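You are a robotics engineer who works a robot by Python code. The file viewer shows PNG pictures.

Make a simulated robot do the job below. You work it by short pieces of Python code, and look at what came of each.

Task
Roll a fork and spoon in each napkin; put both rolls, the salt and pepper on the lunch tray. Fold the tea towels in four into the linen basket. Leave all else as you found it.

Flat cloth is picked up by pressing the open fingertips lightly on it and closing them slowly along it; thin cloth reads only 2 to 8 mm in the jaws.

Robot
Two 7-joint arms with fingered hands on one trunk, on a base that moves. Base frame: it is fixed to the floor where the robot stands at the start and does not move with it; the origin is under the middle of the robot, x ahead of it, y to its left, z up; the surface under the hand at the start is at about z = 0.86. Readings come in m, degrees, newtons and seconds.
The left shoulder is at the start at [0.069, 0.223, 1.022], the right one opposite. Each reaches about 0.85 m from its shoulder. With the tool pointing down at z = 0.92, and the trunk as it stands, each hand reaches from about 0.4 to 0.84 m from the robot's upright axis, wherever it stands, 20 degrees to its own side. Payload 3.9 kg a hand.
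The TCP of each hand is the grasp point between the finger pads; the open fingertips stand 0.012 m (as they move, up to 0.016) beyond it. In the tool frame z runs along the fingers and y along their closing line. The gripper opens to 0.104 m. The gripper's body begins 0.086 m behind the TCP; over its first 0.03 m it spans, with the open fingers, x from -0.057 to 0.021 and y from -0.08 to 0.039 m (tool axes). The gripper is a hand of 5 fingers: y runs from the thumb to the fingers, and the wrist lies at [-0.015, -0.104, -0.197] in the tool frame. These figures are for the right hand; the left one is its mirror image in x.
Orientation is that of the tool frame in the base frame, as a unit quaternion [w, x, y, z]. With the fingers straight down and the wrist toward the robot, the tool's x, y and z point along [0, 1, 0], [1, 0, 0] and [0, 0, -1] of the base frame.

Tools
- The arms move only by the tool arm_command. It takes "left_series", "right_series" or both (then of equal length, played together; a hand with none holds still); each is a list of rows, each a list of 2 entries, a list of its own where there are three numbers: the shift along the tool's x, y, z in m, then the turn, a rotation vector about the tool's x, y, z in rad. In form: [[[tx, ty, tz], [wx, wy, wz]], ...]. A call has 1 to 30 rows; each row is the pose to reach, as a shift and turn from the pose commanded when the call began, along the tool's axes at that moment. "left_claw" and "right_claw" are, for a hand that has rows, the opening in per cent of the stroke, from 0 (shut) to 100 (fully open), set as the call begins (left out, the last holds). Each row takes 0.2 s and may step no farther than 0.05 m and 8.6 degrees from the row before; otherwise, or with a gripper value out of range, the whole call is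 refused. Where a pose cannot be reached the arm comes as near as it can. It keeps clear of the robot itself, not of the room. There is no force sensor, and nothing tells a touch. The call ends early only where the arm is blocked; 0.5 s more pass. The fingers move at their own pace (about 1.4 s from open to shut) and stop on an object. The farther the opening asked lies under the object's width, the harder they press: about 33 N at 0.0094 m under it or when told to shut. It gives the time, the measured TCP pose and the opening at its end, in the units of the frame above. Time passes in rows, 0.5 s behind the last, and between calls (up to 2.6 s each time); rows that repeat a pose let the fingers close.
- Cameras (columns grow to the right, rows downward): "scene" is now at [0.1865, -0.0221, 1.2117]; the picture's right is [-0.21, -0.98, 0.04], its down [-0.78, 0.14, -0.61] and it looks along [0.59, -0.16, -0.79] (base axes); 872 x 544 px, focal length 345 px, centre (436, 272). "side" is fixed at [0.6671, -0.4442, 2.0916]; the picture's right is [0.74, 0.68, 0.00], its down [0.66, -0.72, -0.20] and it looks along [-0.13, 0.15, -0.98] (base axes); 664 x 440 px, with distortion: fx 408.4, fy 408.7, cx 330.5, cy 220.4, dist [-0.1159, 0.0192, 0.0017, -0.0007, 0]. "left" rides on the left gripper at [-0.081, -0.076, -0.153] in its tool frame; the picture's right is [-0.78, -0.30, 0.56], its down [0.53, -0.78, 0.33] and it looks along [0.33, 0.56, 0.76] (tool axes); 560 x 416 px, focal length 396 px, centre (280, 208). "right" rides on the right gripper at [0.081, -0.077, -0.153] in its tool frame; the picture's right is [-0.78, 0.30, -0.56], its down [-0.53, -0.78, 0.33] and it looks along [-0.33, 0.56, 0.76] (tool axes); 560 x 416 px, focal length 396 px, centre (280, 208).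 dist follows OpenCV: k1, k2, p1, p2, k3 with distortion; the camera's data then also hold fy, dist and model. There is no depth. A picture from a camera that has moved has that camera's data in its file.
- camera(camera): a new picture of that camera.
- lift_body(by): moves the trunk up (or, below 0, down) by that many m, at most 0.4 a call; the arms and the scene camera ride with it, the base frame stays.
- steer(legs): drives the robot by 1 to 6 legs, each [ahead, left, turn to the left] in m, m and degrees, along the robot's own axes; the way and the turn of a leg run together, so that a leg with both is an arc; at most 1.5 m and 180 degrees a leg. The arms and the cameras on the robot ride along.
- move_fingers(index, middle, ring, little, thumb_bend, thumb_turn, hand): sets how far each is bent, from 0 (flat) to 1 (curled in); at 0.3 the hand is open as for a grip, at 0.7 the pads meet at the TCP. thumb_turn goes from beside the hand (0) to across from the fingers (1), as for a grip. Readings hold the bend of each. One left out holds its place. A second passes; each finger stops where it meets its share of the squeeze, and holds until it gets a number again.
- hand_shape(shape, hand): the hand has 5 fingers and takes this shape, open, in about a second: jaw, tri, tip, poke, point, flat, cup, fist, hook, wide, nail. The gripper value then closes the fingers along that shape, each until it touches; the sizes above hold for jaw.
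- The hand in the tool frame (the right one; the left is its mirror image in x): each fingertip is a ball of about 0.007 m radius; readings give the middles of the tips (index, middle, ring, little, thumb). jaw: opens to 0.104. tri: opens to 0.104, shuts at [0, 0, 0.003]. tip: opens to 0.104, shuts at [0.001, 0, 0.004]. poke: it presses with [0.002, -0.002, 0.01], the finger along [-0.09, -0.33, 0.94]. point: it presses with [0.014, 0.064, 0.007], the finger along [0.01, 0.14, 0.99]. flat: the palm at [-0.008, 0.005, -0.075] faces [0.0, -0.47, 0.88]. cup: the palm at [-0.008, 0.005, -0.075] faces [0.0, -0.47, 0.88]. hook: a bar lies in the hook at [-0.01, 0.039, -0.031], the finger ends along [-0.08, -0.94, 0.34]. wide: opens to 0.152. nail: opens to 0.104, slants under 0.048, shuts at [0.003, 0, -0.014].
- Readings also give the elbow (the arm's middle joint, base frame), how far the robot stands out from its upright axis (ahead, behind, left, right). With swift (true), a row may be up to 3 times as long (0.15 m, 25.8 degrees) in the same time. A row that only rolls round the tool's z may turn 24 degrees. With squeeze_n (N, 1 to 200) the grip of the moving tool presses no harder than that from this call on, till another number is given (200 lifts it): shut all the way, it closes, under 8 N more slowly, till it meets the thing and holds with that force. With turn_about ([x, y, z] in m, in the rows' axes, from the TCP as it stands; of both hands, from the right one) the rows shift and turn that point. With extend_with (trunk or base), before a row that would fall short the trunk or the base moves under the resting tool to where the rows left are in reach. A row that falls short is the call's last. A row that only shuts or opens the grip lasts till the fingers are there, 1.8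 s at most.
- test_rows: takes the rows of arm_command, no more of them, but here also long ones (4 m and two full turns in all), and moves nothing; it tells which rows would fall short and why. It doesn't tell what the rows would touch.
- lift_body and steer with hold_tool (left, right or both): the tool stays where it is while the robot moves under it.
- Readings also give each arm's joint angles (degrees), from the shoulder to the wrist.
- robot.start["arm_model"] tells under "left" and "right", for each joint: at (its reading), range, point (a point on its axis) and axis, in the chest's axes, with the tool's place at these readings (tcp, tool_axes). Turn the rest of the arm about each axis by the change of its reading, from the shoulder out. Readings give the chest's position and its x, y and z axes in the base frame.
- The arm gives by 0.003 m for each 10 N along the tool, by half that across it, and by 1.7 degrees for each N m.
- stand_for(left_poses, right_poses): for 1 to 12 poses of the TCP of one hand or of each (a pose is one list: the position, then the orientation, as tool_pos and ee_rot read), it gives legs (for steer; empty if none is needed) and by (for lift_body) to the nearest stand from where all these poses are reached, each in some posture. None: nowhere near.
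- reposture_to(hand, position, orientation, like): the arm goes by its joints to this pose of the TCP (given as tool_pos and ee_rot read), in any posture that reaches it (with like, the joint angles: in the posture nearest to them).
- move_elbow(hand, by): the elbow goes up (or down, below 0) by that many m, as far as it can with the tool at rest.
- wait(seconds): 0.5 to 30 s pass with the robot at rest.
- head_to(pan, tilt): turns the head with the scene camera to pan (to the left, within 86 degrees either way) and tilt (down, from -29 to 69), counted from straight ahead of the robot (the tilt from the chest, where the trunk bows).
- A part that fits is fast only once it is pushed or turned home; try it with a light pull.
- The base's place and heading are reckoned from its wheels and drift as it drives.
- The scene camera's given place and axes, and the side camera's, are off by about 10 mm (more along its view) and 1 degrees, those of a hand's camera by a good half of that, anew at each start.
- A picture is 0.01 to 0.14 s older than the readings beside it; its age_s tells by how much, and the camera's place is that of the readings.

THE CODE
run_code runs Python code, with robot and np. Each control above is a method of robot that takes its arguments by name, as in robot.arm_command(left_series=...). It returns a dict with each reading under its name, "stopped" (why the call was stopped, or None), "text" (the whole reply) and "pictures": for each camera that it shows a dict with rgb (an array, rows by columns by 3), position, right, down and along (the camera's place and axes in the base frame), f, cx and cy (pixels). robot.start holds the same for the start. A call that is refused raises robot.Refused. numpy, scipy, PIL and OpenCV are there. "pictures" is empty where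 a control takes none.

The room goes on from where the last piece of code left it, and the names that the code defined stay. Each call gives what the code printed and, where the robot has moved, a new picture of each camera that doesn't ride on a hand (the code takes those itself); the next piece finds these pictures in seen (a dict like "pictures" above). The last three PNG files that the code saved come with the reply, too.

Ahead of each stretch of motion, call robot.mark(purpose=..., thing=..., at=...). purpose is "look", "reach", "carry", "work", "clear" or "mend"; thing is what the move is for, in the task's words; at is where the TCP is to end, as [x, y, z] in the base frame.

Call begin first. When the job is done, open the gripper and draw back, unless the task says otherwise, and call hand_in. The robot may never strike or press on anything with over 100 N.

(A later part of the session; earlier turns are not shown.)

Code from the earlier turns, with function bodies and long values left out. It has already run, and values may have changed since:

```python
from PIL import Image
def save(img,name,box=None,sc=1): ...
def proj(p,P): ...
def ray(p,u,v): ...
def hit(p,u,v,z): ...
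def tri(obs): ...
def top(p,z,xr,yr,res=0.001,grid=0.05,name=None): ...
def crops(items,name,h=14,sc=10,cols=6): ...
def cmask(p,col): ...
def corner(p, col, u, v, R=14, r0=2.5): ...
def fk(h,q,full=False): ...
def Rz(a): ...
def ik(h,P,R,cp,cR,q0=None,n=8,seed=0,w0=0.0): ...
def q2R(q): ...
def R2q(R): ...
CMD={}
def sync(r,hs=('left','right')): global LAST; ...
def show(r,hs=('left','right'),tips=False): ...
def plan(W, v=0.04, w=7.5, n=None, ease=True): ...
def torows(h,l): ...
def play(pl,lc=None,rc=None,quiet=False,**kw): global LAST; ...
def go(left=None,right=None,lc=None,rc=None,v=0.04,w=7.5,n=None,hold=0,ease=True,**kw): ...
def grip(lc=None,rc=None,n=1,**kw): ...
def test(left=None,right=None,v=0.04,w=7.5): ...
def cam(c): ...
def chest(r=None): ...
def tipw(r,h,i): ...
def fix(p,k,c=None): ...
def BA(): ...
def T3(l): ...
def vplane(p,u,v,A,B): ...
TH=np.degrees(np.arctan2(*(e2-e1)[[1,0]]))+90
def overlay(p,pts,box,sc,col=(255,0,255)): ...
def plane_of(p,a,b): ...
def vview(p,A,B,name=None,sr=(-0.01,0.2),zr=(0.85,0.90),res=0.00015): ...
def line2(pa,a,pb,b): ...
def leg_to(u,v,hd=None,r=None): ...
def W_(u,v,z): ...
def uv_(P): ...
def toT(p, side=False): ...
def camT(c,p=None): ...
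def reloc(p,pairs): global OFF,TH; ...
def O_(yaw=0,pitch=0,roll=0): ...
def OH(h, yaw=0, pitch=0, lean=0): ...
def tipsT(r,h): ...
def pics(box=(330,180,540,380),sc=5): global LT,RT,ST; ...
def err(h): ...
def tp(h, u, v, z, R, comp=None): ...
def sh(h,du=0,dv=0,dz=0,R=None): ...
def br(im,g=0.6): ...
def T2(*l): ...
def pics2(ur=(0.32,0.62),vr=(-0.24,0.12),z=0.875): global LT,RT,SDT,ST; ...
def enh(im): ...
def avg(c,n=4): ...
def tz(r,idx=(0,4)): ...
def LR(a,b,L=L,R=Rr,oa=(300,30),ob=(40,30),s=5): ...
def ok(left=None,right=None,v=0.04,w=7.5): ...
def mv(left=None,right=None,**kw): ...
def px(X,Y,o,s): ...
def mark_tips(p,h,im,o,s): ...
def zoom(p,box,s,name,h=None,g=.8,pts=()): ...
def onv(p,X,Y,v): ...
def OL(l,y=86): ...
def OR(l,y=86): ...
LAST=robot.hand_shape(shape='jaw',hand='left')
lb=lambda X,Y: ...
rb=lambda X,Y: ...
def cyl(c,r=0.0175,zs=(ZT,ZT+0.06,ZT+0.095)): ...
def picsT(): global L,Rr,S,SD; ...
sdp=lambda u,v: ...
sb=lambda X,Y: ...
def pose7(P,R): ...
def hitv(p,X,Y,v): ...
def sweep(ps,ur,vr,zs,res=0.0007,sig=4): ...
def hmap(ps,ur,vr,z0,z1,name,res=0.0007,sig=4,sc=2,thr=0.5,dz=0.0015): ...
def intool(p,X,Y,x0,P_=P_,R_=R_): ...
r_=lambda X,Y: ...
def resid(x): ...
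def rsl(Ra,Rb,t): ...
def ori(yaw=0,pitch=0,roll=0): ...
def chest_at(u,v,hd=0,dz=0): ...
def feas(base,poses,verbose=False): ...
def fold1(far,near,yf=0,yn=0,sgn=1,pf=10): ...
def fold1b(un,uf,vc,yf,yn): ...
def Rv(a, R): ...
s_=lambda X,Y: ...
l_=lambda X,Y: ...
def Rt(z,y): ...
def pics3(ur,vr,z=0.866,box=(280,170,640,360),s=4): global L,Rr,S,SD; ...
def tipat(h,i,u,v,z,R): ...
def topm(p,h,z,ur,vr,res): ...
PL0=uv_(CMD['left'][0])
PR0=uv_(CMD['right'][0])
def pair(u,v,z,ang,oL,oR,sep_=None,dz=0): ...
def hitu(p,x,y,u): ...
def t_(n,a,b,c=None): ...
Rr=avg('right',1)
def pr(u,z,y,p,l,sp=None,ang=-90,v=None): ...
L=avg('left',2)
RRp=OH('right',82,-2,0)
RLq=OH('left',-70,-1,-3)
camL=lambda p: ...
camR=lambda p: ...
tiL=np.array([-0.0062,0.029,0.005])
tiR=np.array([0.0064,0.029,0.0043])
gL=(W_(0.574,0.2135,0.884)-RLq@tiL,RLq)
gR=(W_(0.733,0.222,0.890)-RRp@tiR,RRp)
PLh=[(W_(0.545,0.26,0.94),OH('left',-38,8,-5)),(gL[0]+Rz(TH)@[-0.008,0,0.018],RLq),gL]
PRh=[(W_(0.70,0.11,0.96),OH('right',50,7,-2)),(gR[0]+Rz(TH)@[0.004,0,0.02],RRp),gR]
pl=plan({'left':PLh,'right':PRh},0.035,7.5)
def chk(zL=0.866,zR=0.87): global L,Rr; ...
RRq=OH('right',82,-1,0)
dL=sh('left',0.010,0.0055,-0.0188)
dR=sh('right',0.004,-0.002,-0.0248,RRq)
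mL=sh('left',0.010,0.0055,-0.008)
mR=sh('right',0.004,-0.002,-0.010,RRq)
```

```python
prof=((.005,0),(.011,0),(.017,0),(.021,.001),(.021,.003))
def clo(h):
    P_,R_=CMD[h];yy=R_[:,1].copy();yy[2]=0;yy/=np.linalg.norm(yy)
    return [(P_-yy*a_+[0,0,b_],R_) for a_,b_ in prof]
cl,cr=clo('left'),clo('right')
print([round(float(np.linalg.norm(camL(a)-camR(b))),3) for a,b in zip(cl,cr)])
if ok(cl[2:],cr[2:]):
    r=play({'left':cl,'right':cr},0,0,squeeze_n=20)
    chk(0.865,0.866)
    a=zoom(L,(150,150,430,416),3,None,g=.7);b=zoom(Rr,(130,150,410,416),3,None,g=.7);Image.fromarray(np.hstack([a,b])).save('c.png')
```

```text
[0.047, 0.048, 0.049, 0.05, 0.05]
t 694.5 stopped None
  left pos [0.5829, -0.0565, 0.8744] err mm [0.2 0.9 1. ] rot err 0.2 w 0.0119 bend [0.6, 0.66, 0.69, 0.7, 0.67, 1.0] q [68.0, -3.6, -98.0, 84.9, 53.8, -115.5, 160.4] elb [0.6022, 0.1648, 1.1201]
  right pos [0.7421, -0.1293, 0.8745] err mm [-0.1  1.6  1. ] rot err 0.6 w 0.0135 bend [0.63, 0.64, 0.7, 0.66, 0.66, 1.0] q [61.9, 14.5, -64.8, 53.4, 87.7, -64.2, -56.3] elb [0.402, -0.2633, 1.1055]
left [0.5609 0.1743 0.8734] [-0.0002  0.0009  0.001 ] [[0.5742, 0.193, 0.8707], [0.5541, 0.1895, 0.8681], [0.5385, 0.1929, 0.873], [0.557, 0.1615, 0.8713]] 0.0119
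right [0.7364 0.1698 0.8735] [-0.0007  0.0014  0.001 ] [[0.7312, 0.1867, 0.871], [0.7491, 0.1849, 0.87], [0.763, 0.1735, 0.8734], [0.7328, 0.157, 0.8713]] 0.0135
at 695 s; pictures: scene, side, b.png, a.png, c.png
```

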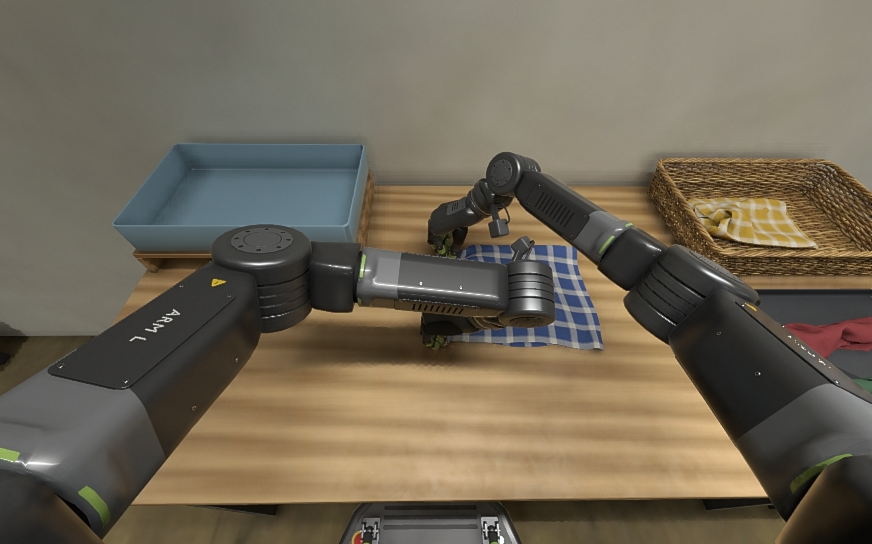

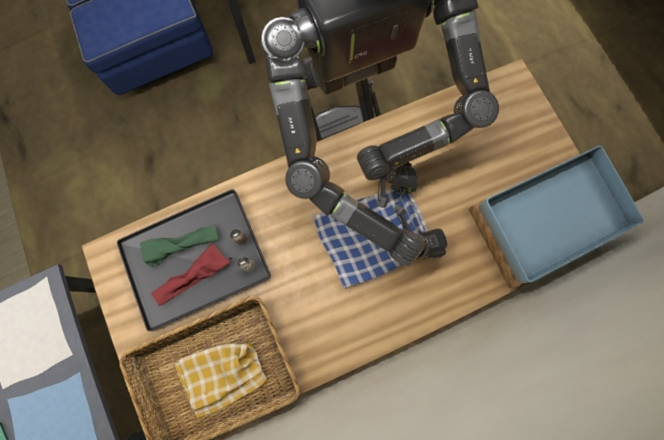

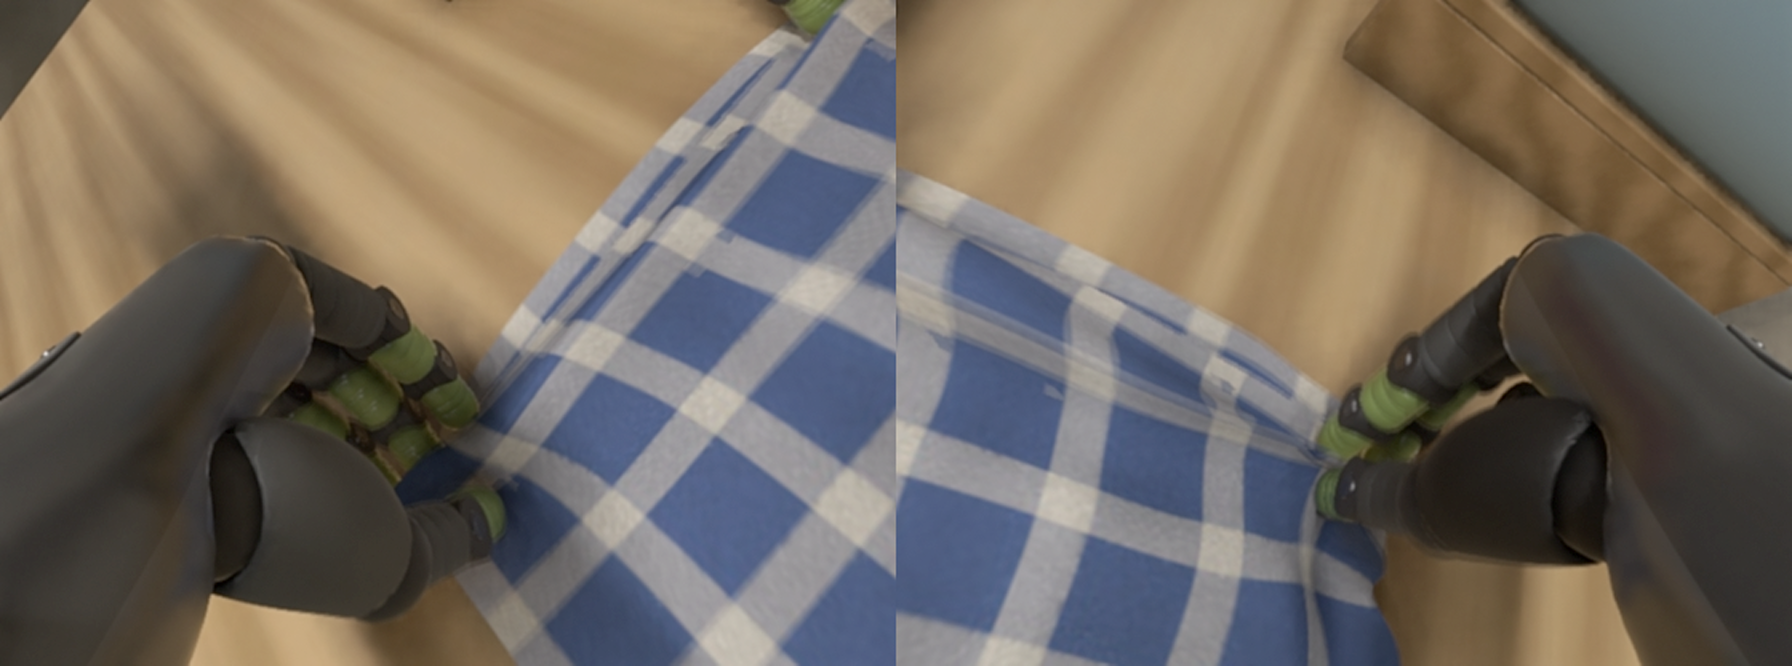

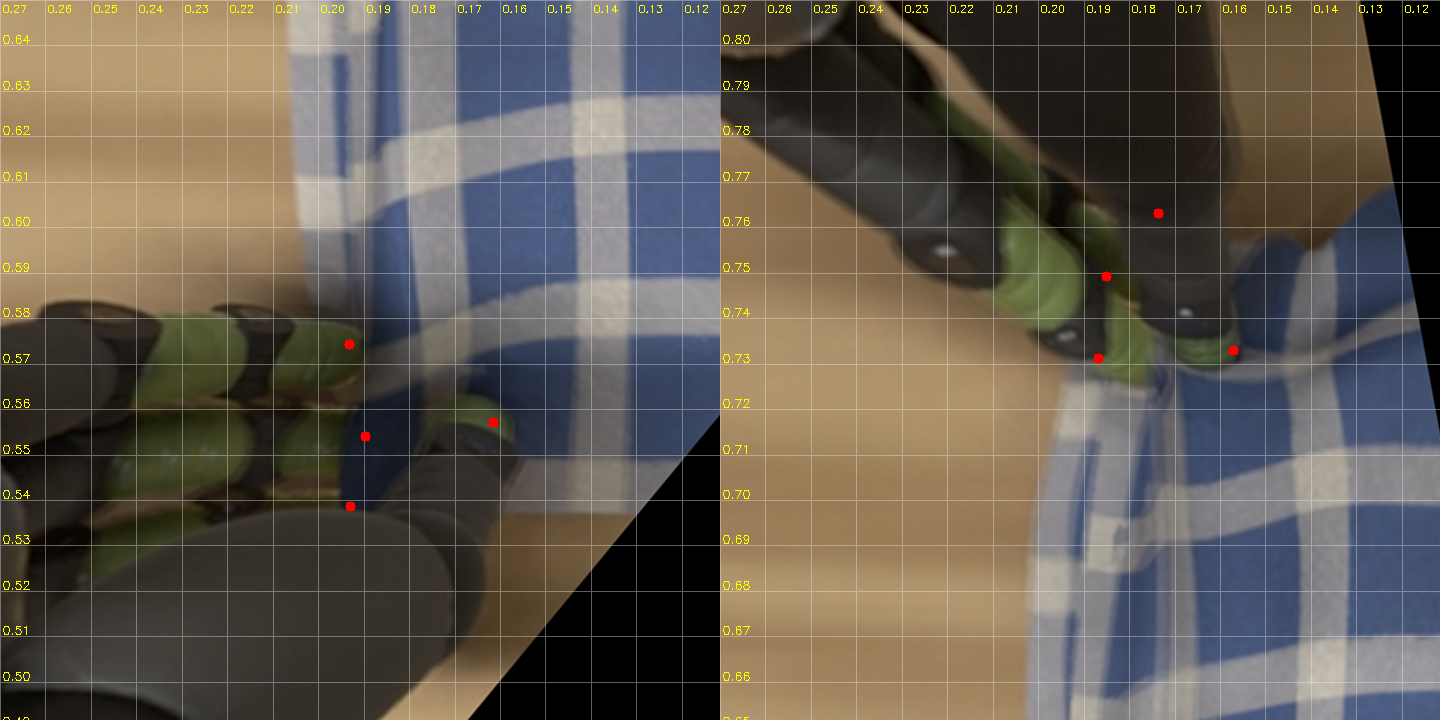

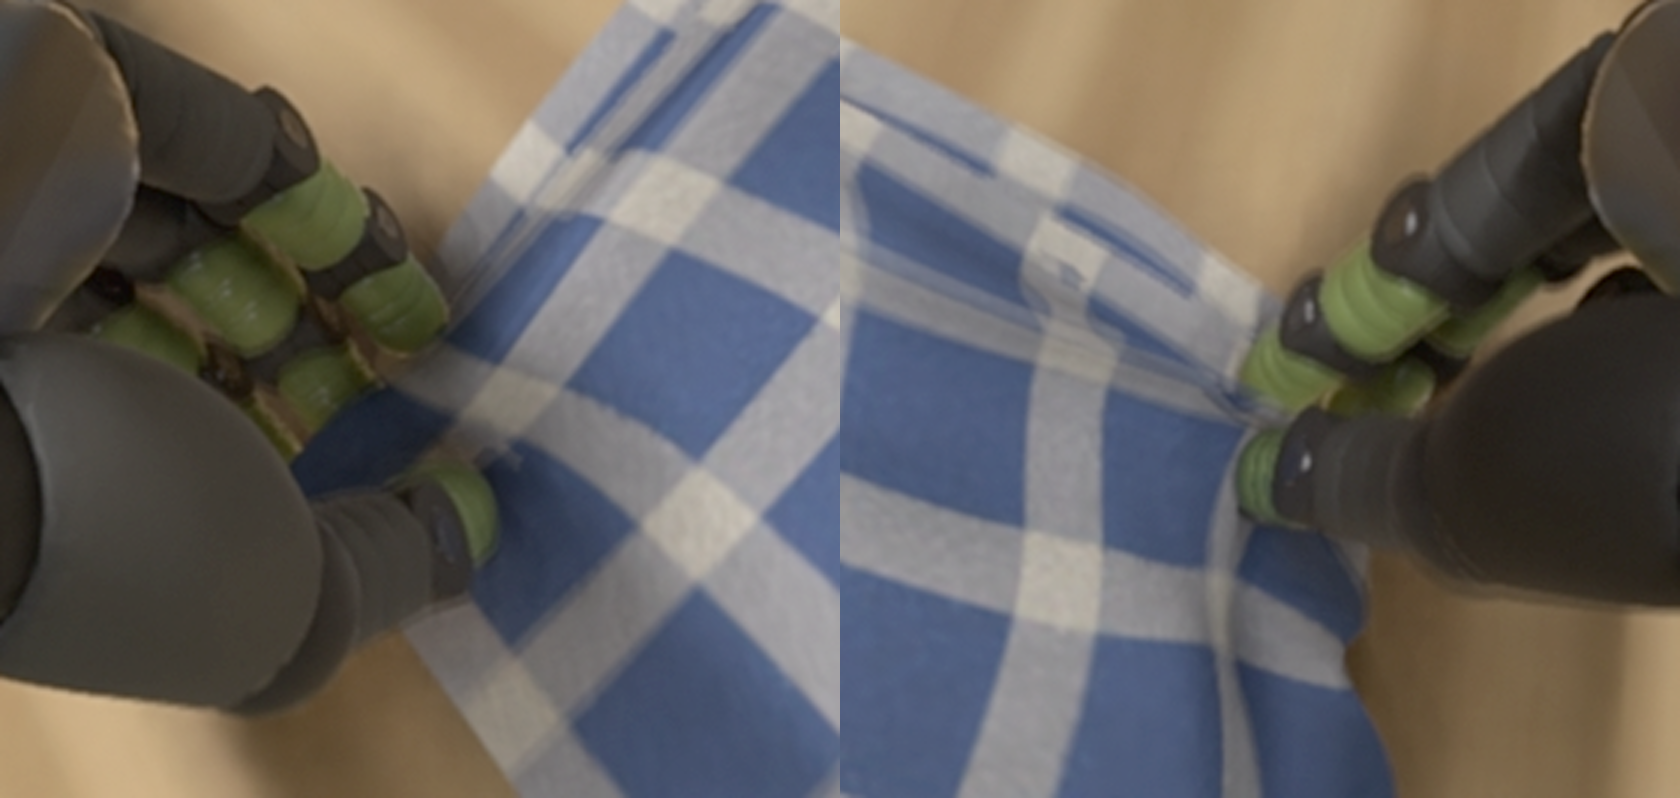

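```python
r=robot.camera(camera='side');print(r['time'],r['left_bend'],r['left_width'],r['right_bend'],r['right_width'],r['left_fingertips'],r['right_fingertips'])
L=avg('left',2);Rr=avg('right',2)
save(br(np.hstack([L['rgb'],Rr['rgb']]),.75),'b.png',sc=1.6)
a=zoom(L,(150,150,430,416),3,None,g=.7);b=zoom(Rr,(130,150,410,416),3,None,g=.7);Image.fromarray(np.hstack([a,b])).save('c.png')
```

```text
Traceback (most recent call last):
  File "code275", line 1, in <module>
    r=robot.camera(camera='side');print(r['time'],r['left_bend'],r['left_width'],r['right_bend'],r['right_width'],r['left_fingertips'],r['right_fingertips'])
                                        ~^^^^^^^^
KeyError: 'time'
at 696 s; pictures: none, as the robot has not moved
```

```python
print(r['left_bend'],r['left_width'],r['right_bend'],r['right_width'],r['left_fingertips'],r['right_fingertips'])
L=avg('left',2);Rr=avg('right',2)
save(br(np.hstack([L['rgb'],Rr['rgb']]),.75),'b.png',sc=1.6)
a=zoom(L,(150,150,430,416),3,None,g=.7);b=zoom(Rr,(130,150,410,416),3,None,g=.7);Image.fromarray(np.hstack([a,b])).save('c.png')
```

```text
Traceback (most recent call last):
  File "code276", line 1, in <module>
    print(r['left_bend'],r['left_width'],r['right_bend'],r['right_width'],r['left_fingertips'],r['right_fingertips'])
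          ~^^^^^^^^^^^^^
KeyError: 'left_bend'
at 696 s; pictures: none, as the robot has not moved
```

```python
print(r.keys(),r['text'])
L=avg('left',2);Rr=avg('right',2)
save(br(np.hstack([L['rgb'],Rr['rgb']]),.75),'b.png',sc=1.6)
a=zoom(L,(150,150,430,416),3,None,g=.7);b=zoom(Rr,(130,150,410,416),3,None,g=.7);Image.fromarray(np.hstack([a,b])).save('c.png')
```

```text
dict_keys(['stopped', 'text', 'taken', 'pictures']) taken
at 696 s; pictures: b.png, c.png
```

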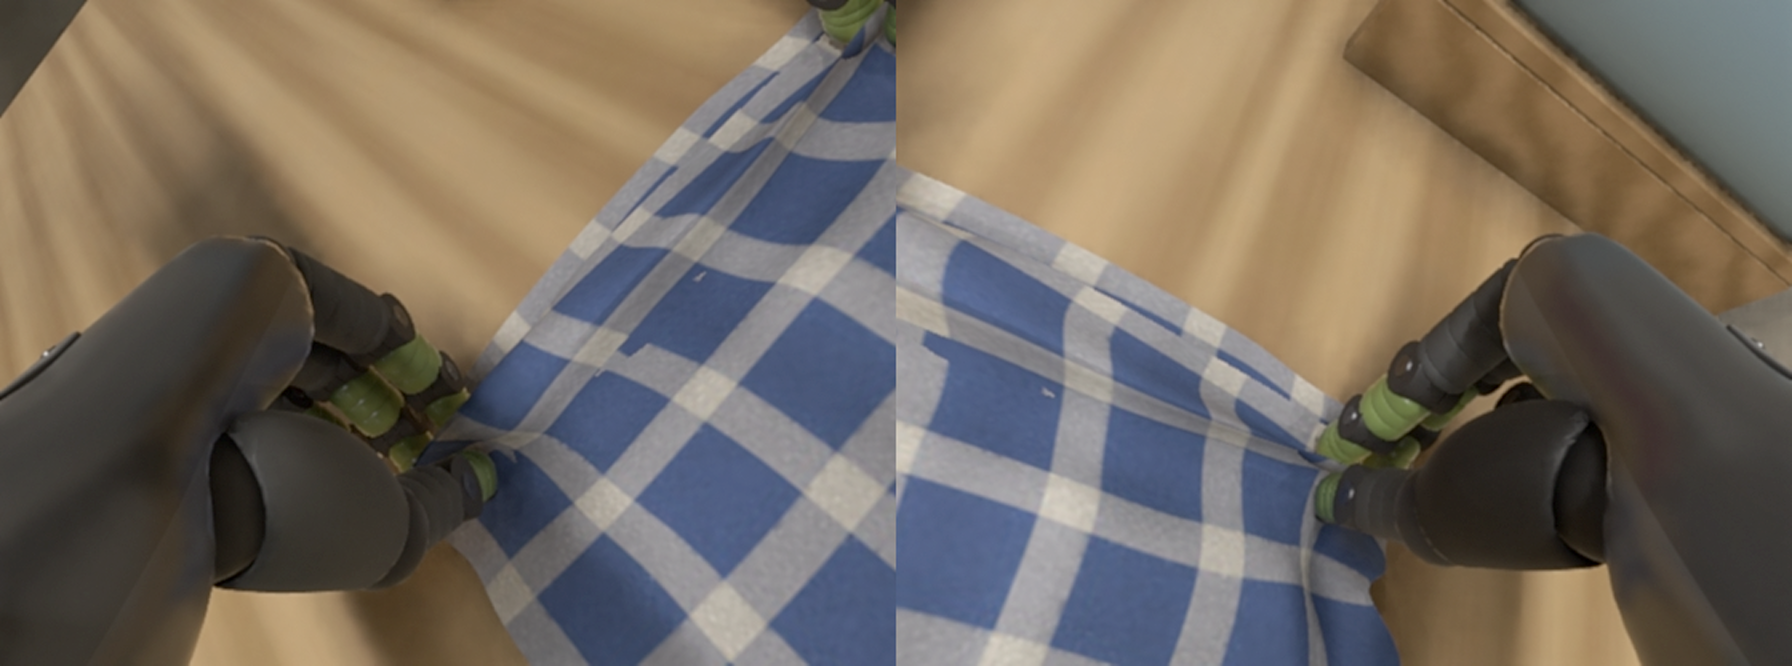

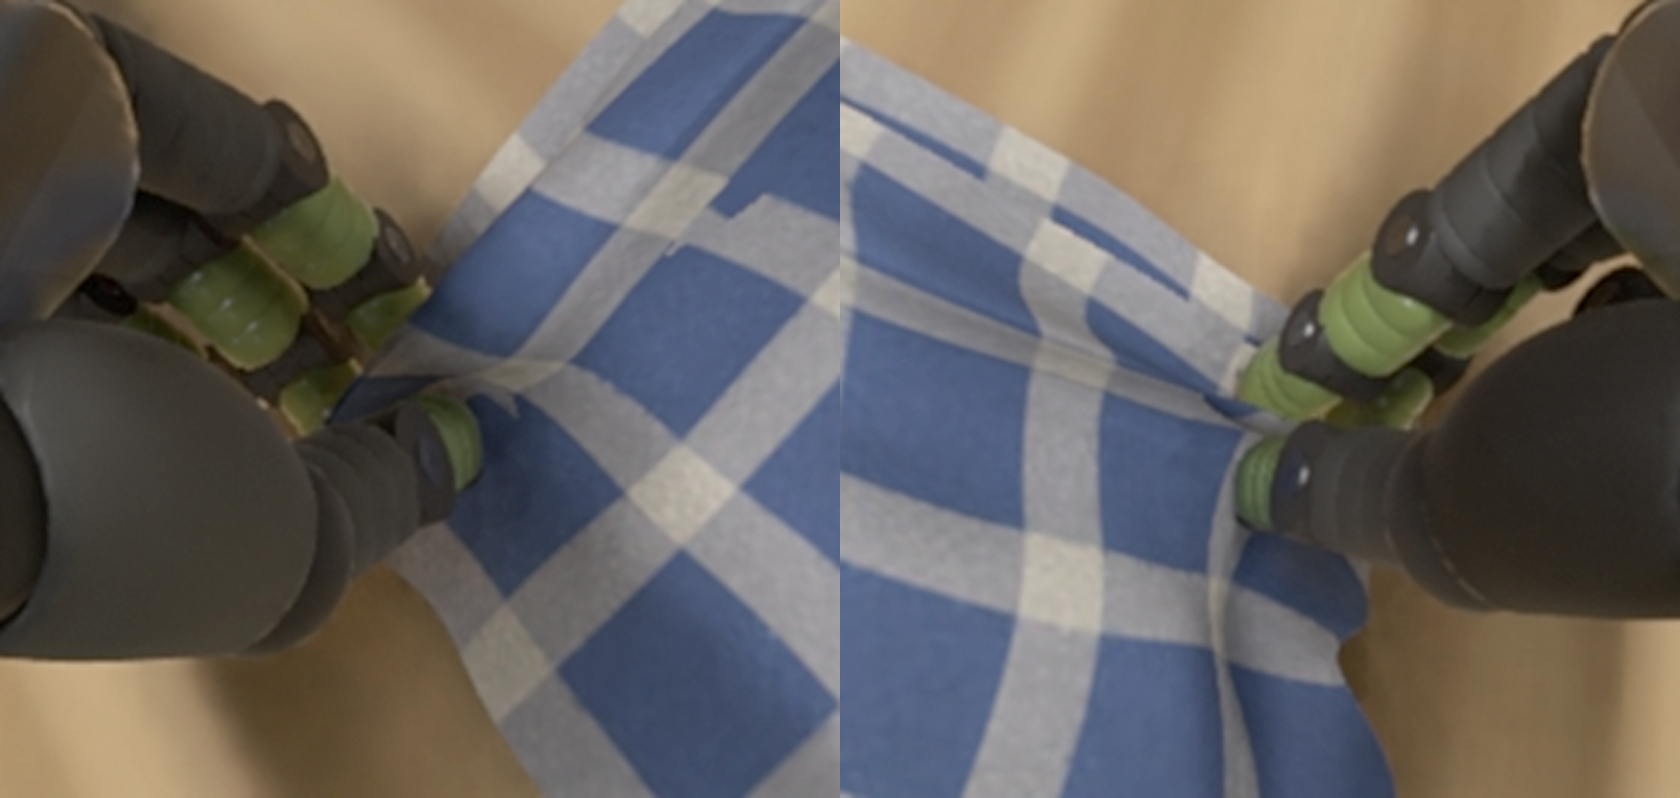

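```python
PL0=uv_(CMD['left'][0]);PR0=uv_(CMD['right'][0]);print(PL0,PR0)
sep=np.linalg.norm((PL0-PR0)[:2]);a0=np.degrees(np.arctan2(*(PR0-PL0)[1::-1]));print(sep,a0)
c0=(PL0+PR0)/2
A=[pair(c0[0],c0[1]-0.003,0.90,a0-1,(-67,0,-4),(81,-1,-1)),pair(c0[0],c0[1]-0.025,0.99,a0-10,(-56,3,-7),(72,2,-4))]
B=[pair(0.655,0.095,1.12,-41,(-30,10,-10),(46,10,-8)),pair(0.705,0.095,1.23,-75,(-5,22,-12),(16,22,-11)),pair(0.85,0.11,1.30,-90,(2,36,-12),(-2,38,-12))]
good=ok([a for a,b in A+B],[b for a,b in A+B]);print(good)
robot.mark(purpose='carry',thing='blue tea towel, folded in two',at=A[-1][1][0].tolist())
r=mv([a for a,b in A],[b for a,b in A],v=[0.01,0.02],w=5)
L=avg('left',1);Rr=avg('right',1);SD=avg('side',2);S=avg('scene',1)
save(br(np.hstack([L['rgb'],Rr['rgb']]),.7),'b.png',sc=1.6);zoom(SD,(290,150,460,300),7,'a.png',g=.7);zoom(S,(380,150,640,370),5,'c.png',g=.7);
```

```text
[0.56086436 0.1743032  0.87337407] [0.7364024  0.16976199 0.87350947]
0.17559677323354142 -1.4819257178535024
True
t 698.0 stopped None
  left pos [0.5803, -0.0685, 0.9891] err mm [-0.1 -1.4 -0.9] rot err 0.4 w 0.0019 bend [0.63, 0.71, 0.7, 0.7, 0.71, 1.0] q [88.2, -4.2, -100.7, 98.8, 66.0, -115.4, 158.8] elb [0.6246, 0.1522, 1.2317]
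  right pos [0.7248, -0.1676, 0.9906] err mm [ 0.1 -0.4  0.6] rot err 0.2 w 0.0001 bend [0.67, 0.7, 0.72, 0.72, 0.7, 1.0] q [67.8, 25.8, -60.5, 69.5, 89.9, -70.2, -36.9] elb [0.3746, -0.3182, 1.14]
at 698 s; pictures: scene, side, b.png, a.png, c.png
```

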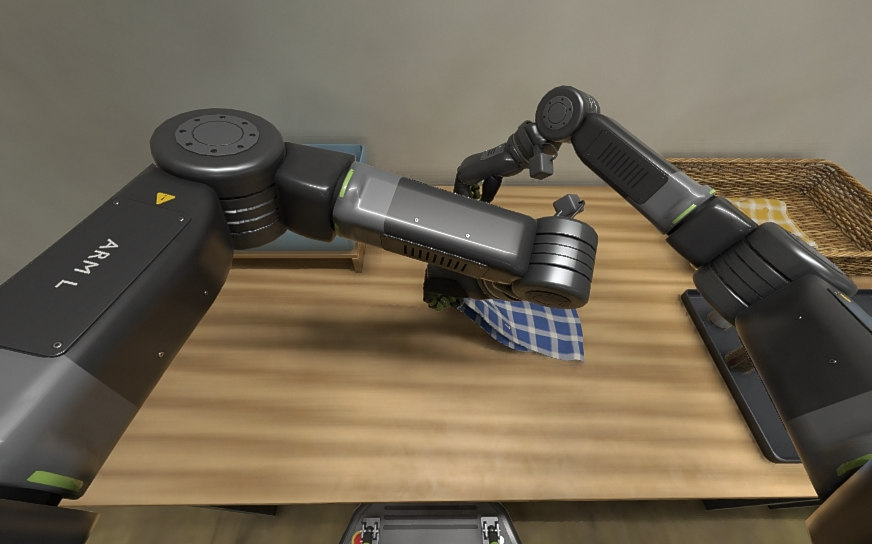

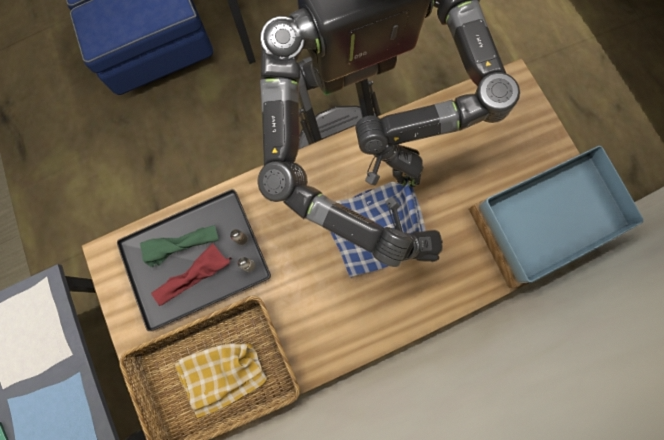

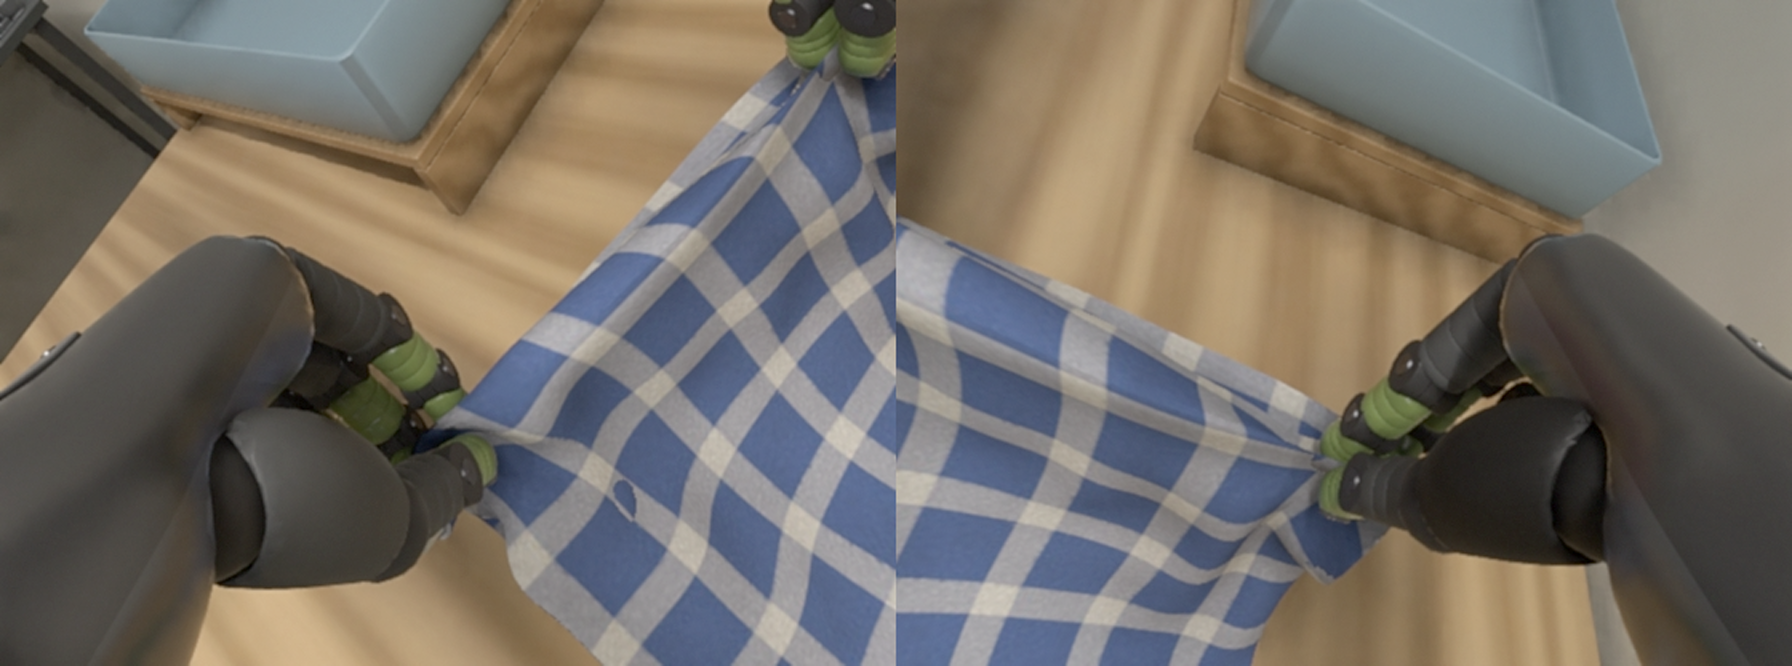

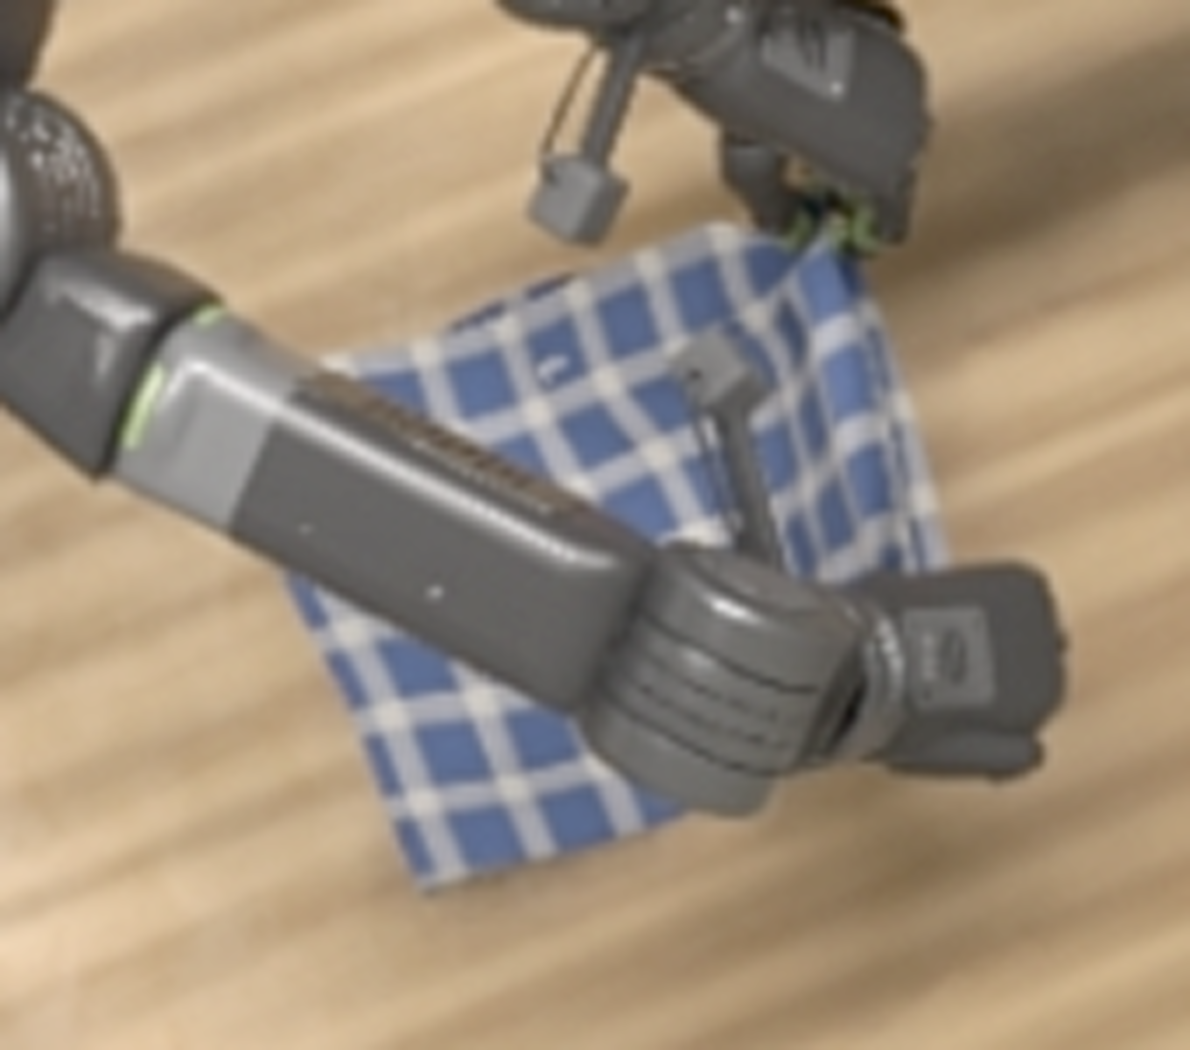

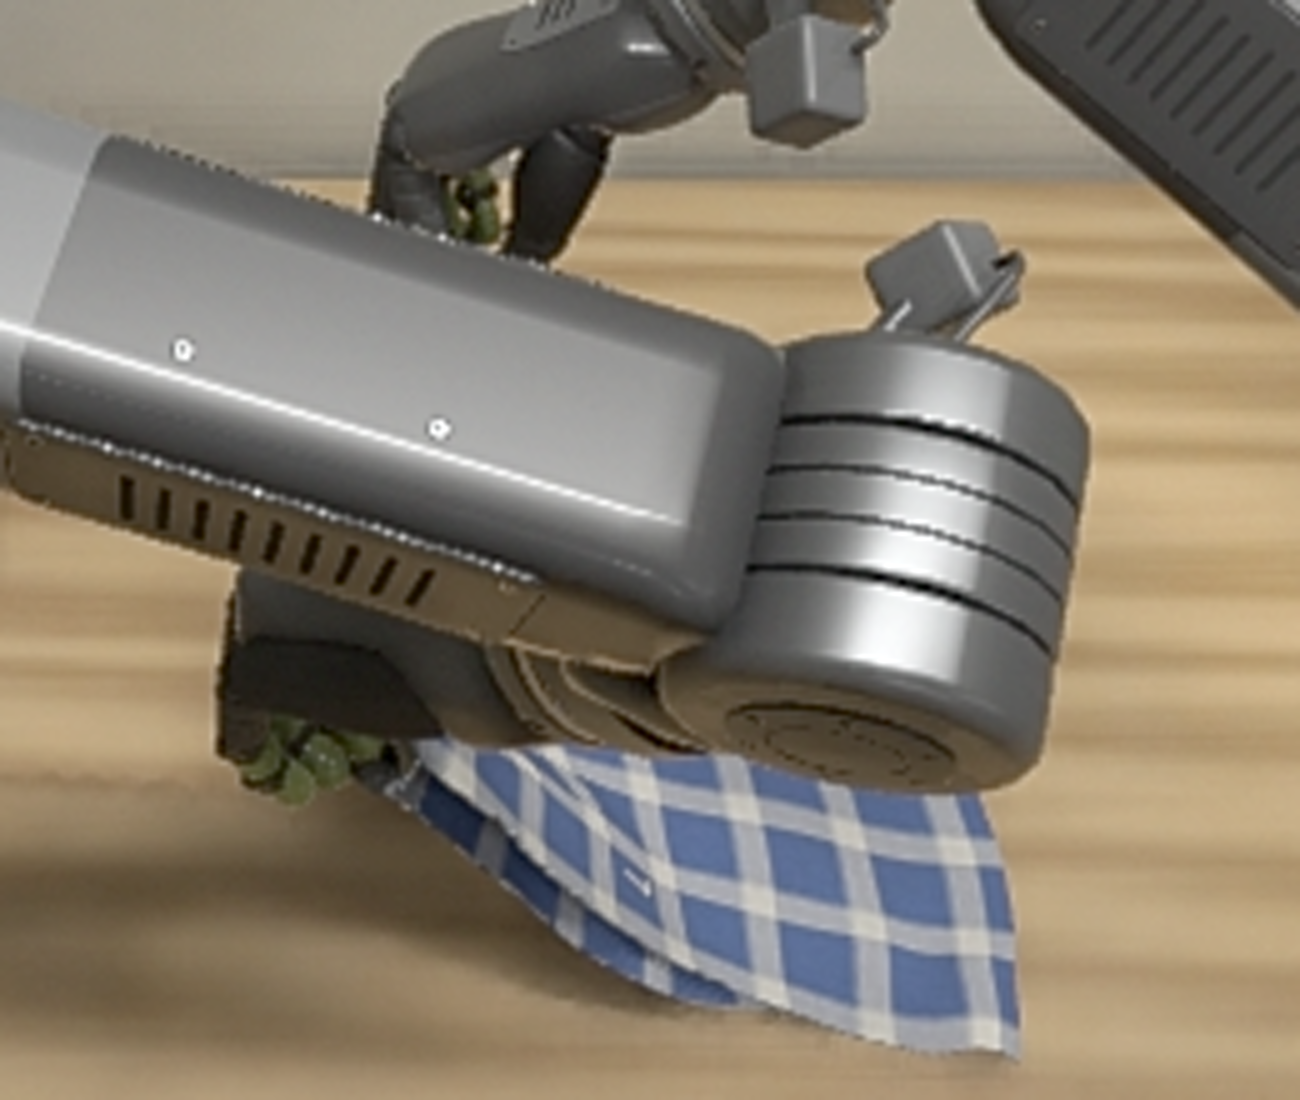

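```python
robot.mark(purpose='carry',thing='blue tea towel, folded in two',at=B[-1][1][0].tolist())
r=mv([a for a,b in B],[b for a,b in B],v=[0.022,0.022,0.022],w=5.5)
L=avg('left',1);Rr=avg('right',1);SD=avg('side',2);S=avg('scene',3)
save(br(np.hstack([L['rgb'],Rr['rgb']]),.7),'b.png',sc=1.6);zoom(SD,(290,200,480,380),6,'a.png',g=.7);zoom(S,(380,0,640,240),5,'c.png',g=.7);
```

```text
t 703.4 stopped None
  left pos [0.8568, -0.1519, 1.2988] err mm [-0.8 -1.9 -1.2] rot err 0.1 w 0.0017 bend [0.62, 0.71, 0.7, 0.7, 0.72, 1.0] q [114.4, 18.0, -100.5, 79.0, 45.9, -50.2, 83.4] elb [0.6442, 0.2808, 1.3792]
  right pos [0.7893, -0.311, 1.2998] err mm [ 1.   0.3 -0.2] rot err 0.3 w 0.0001 bend [0.67, 0.7, 0.72, 0.72, 0.7, 1.0] q [82.8, 36.7, -52.3, 88.9, 36.9, -60.7, 47.8] elb [0.3404, -0.3615, 1.2256]
at 704 s; pictures: scene, side, b.png, a.png, c.png
```

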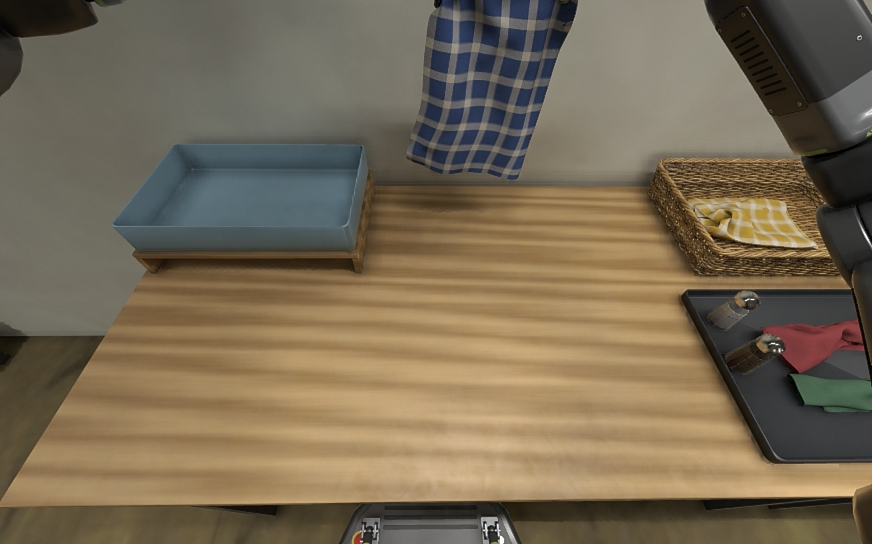

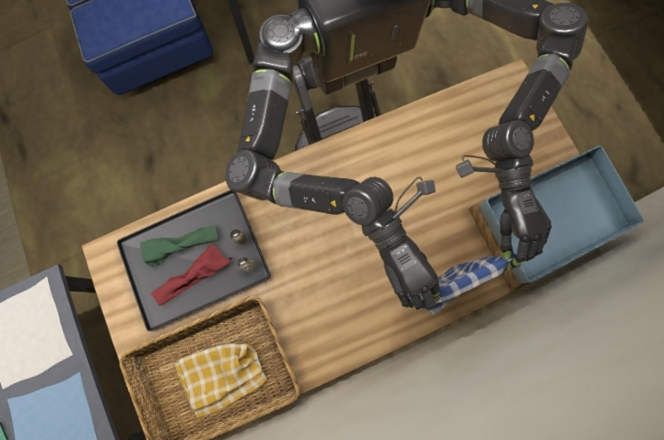

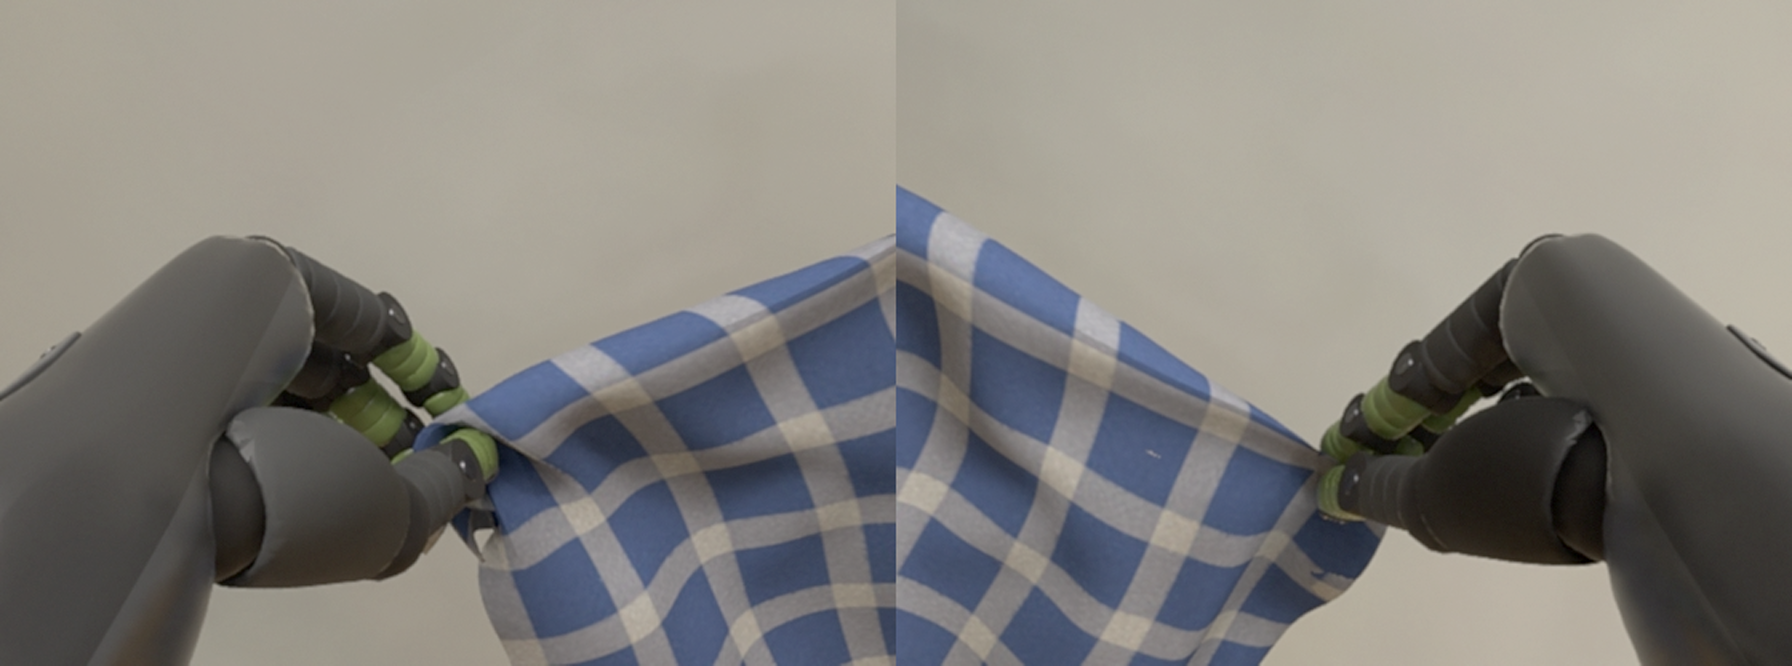

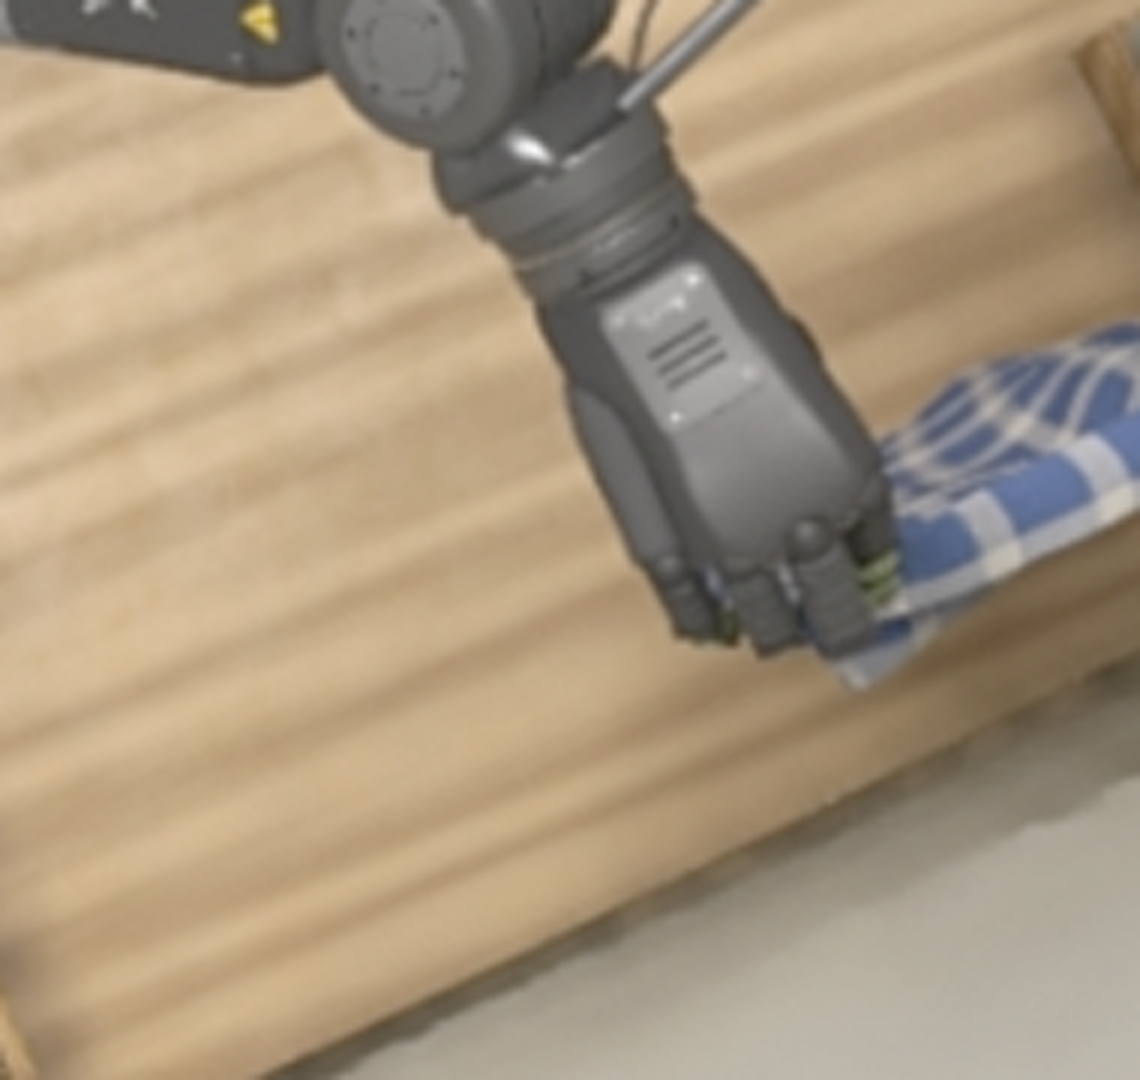

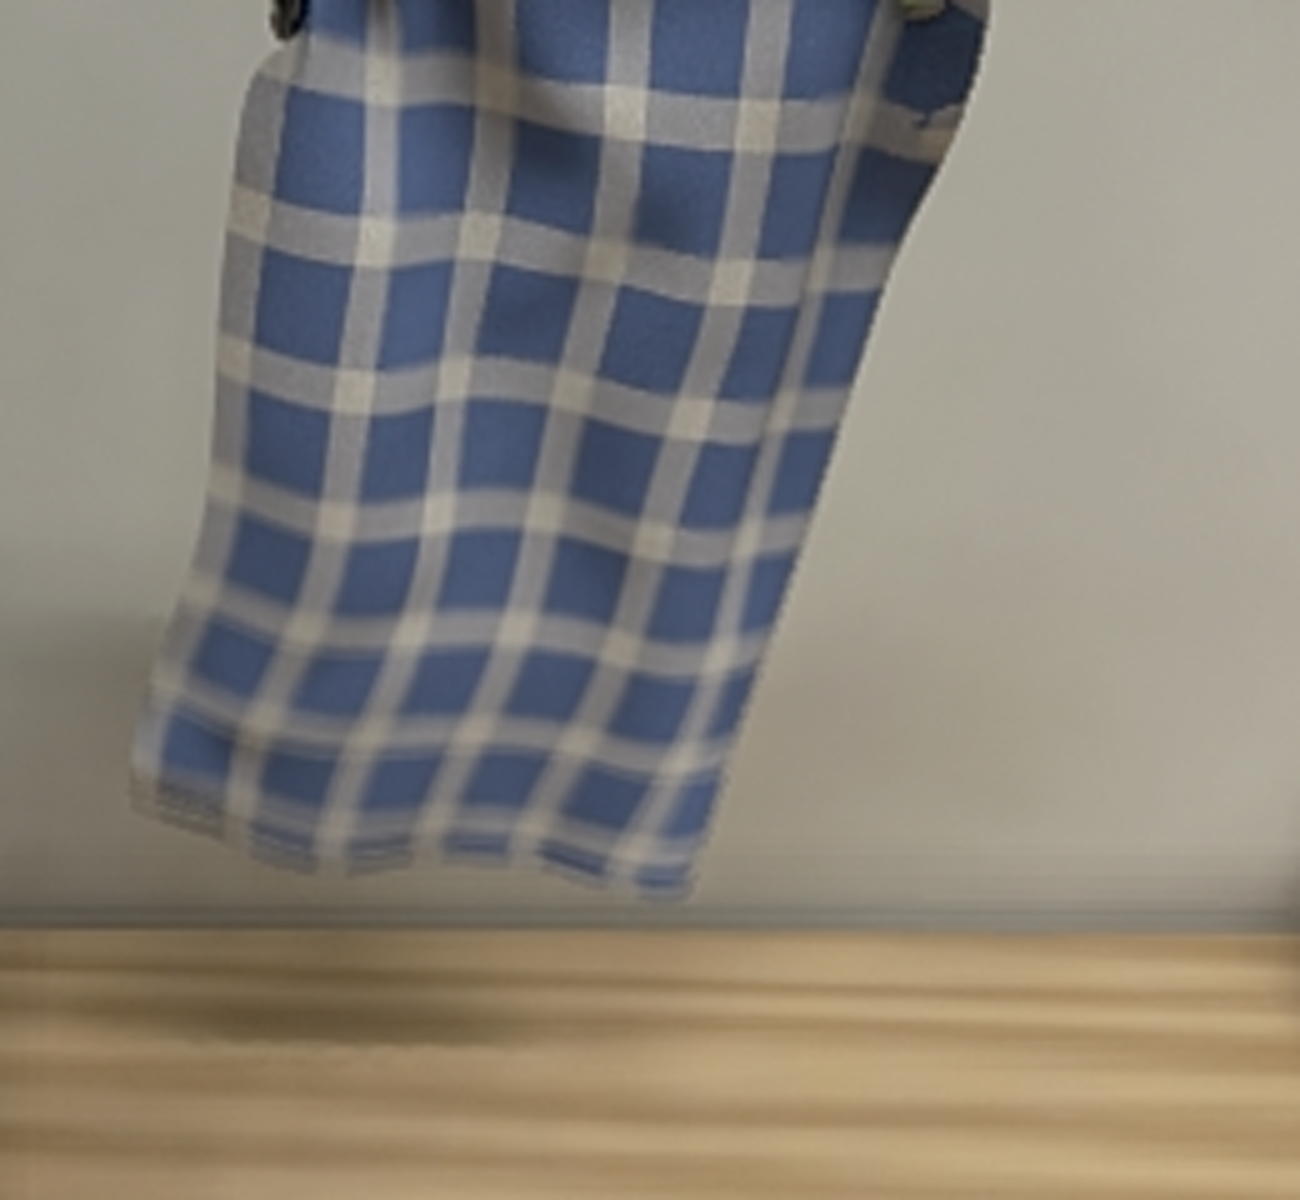

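```python
S=avg('scene',3)
for q in((408,157),(517,179)): print([hitu(S,*q,u).round(3) for u in(0.83,0.86,0.89)])
robot.mark(purpose='carry',thing='blue tea towel to the linen basket',at=W_(0.85,-0.625,1.30).tolist())
r=robot.steer(legs=[leg_to(0.18,-0.428,hd=TH)]);sync(r);print(r['time'],r['stopped'],uv_([*r['robot x, y, heading'][:2],0]),r['robot x, y, heading'][2]-TH,uv_(r['left_tool_pos']),uv_(r['right_tool_pos']))
S=avg('scene',3);SD=avg('side',3)
zoom(S,(300,0,680,300),4,'c.png',g=.65);zoom(SD,(60,230,340,440),5,'a.png',g=.7);
```

```text
[array([0.83 , 0.245, 1.05 ]), array([0.86 , 0.247, 1.03 ]), array([0.89, 0.25, 1.01])]
[array([0.83 , 0.031, 1.001]), array([0.86 , 0.022, 0.978]), array([0.89 , 0.012, 0.956])]
711.2 None [ 0.17714024 -0.42879065  0.        ] -0.23600571012580218 [ 0.85277318 -0.43613415  1.3012    ] [ 0.85290441 -0.60860511  1.2992    ]
at 712 s; pictures: scene, side, c.png, a.png
```

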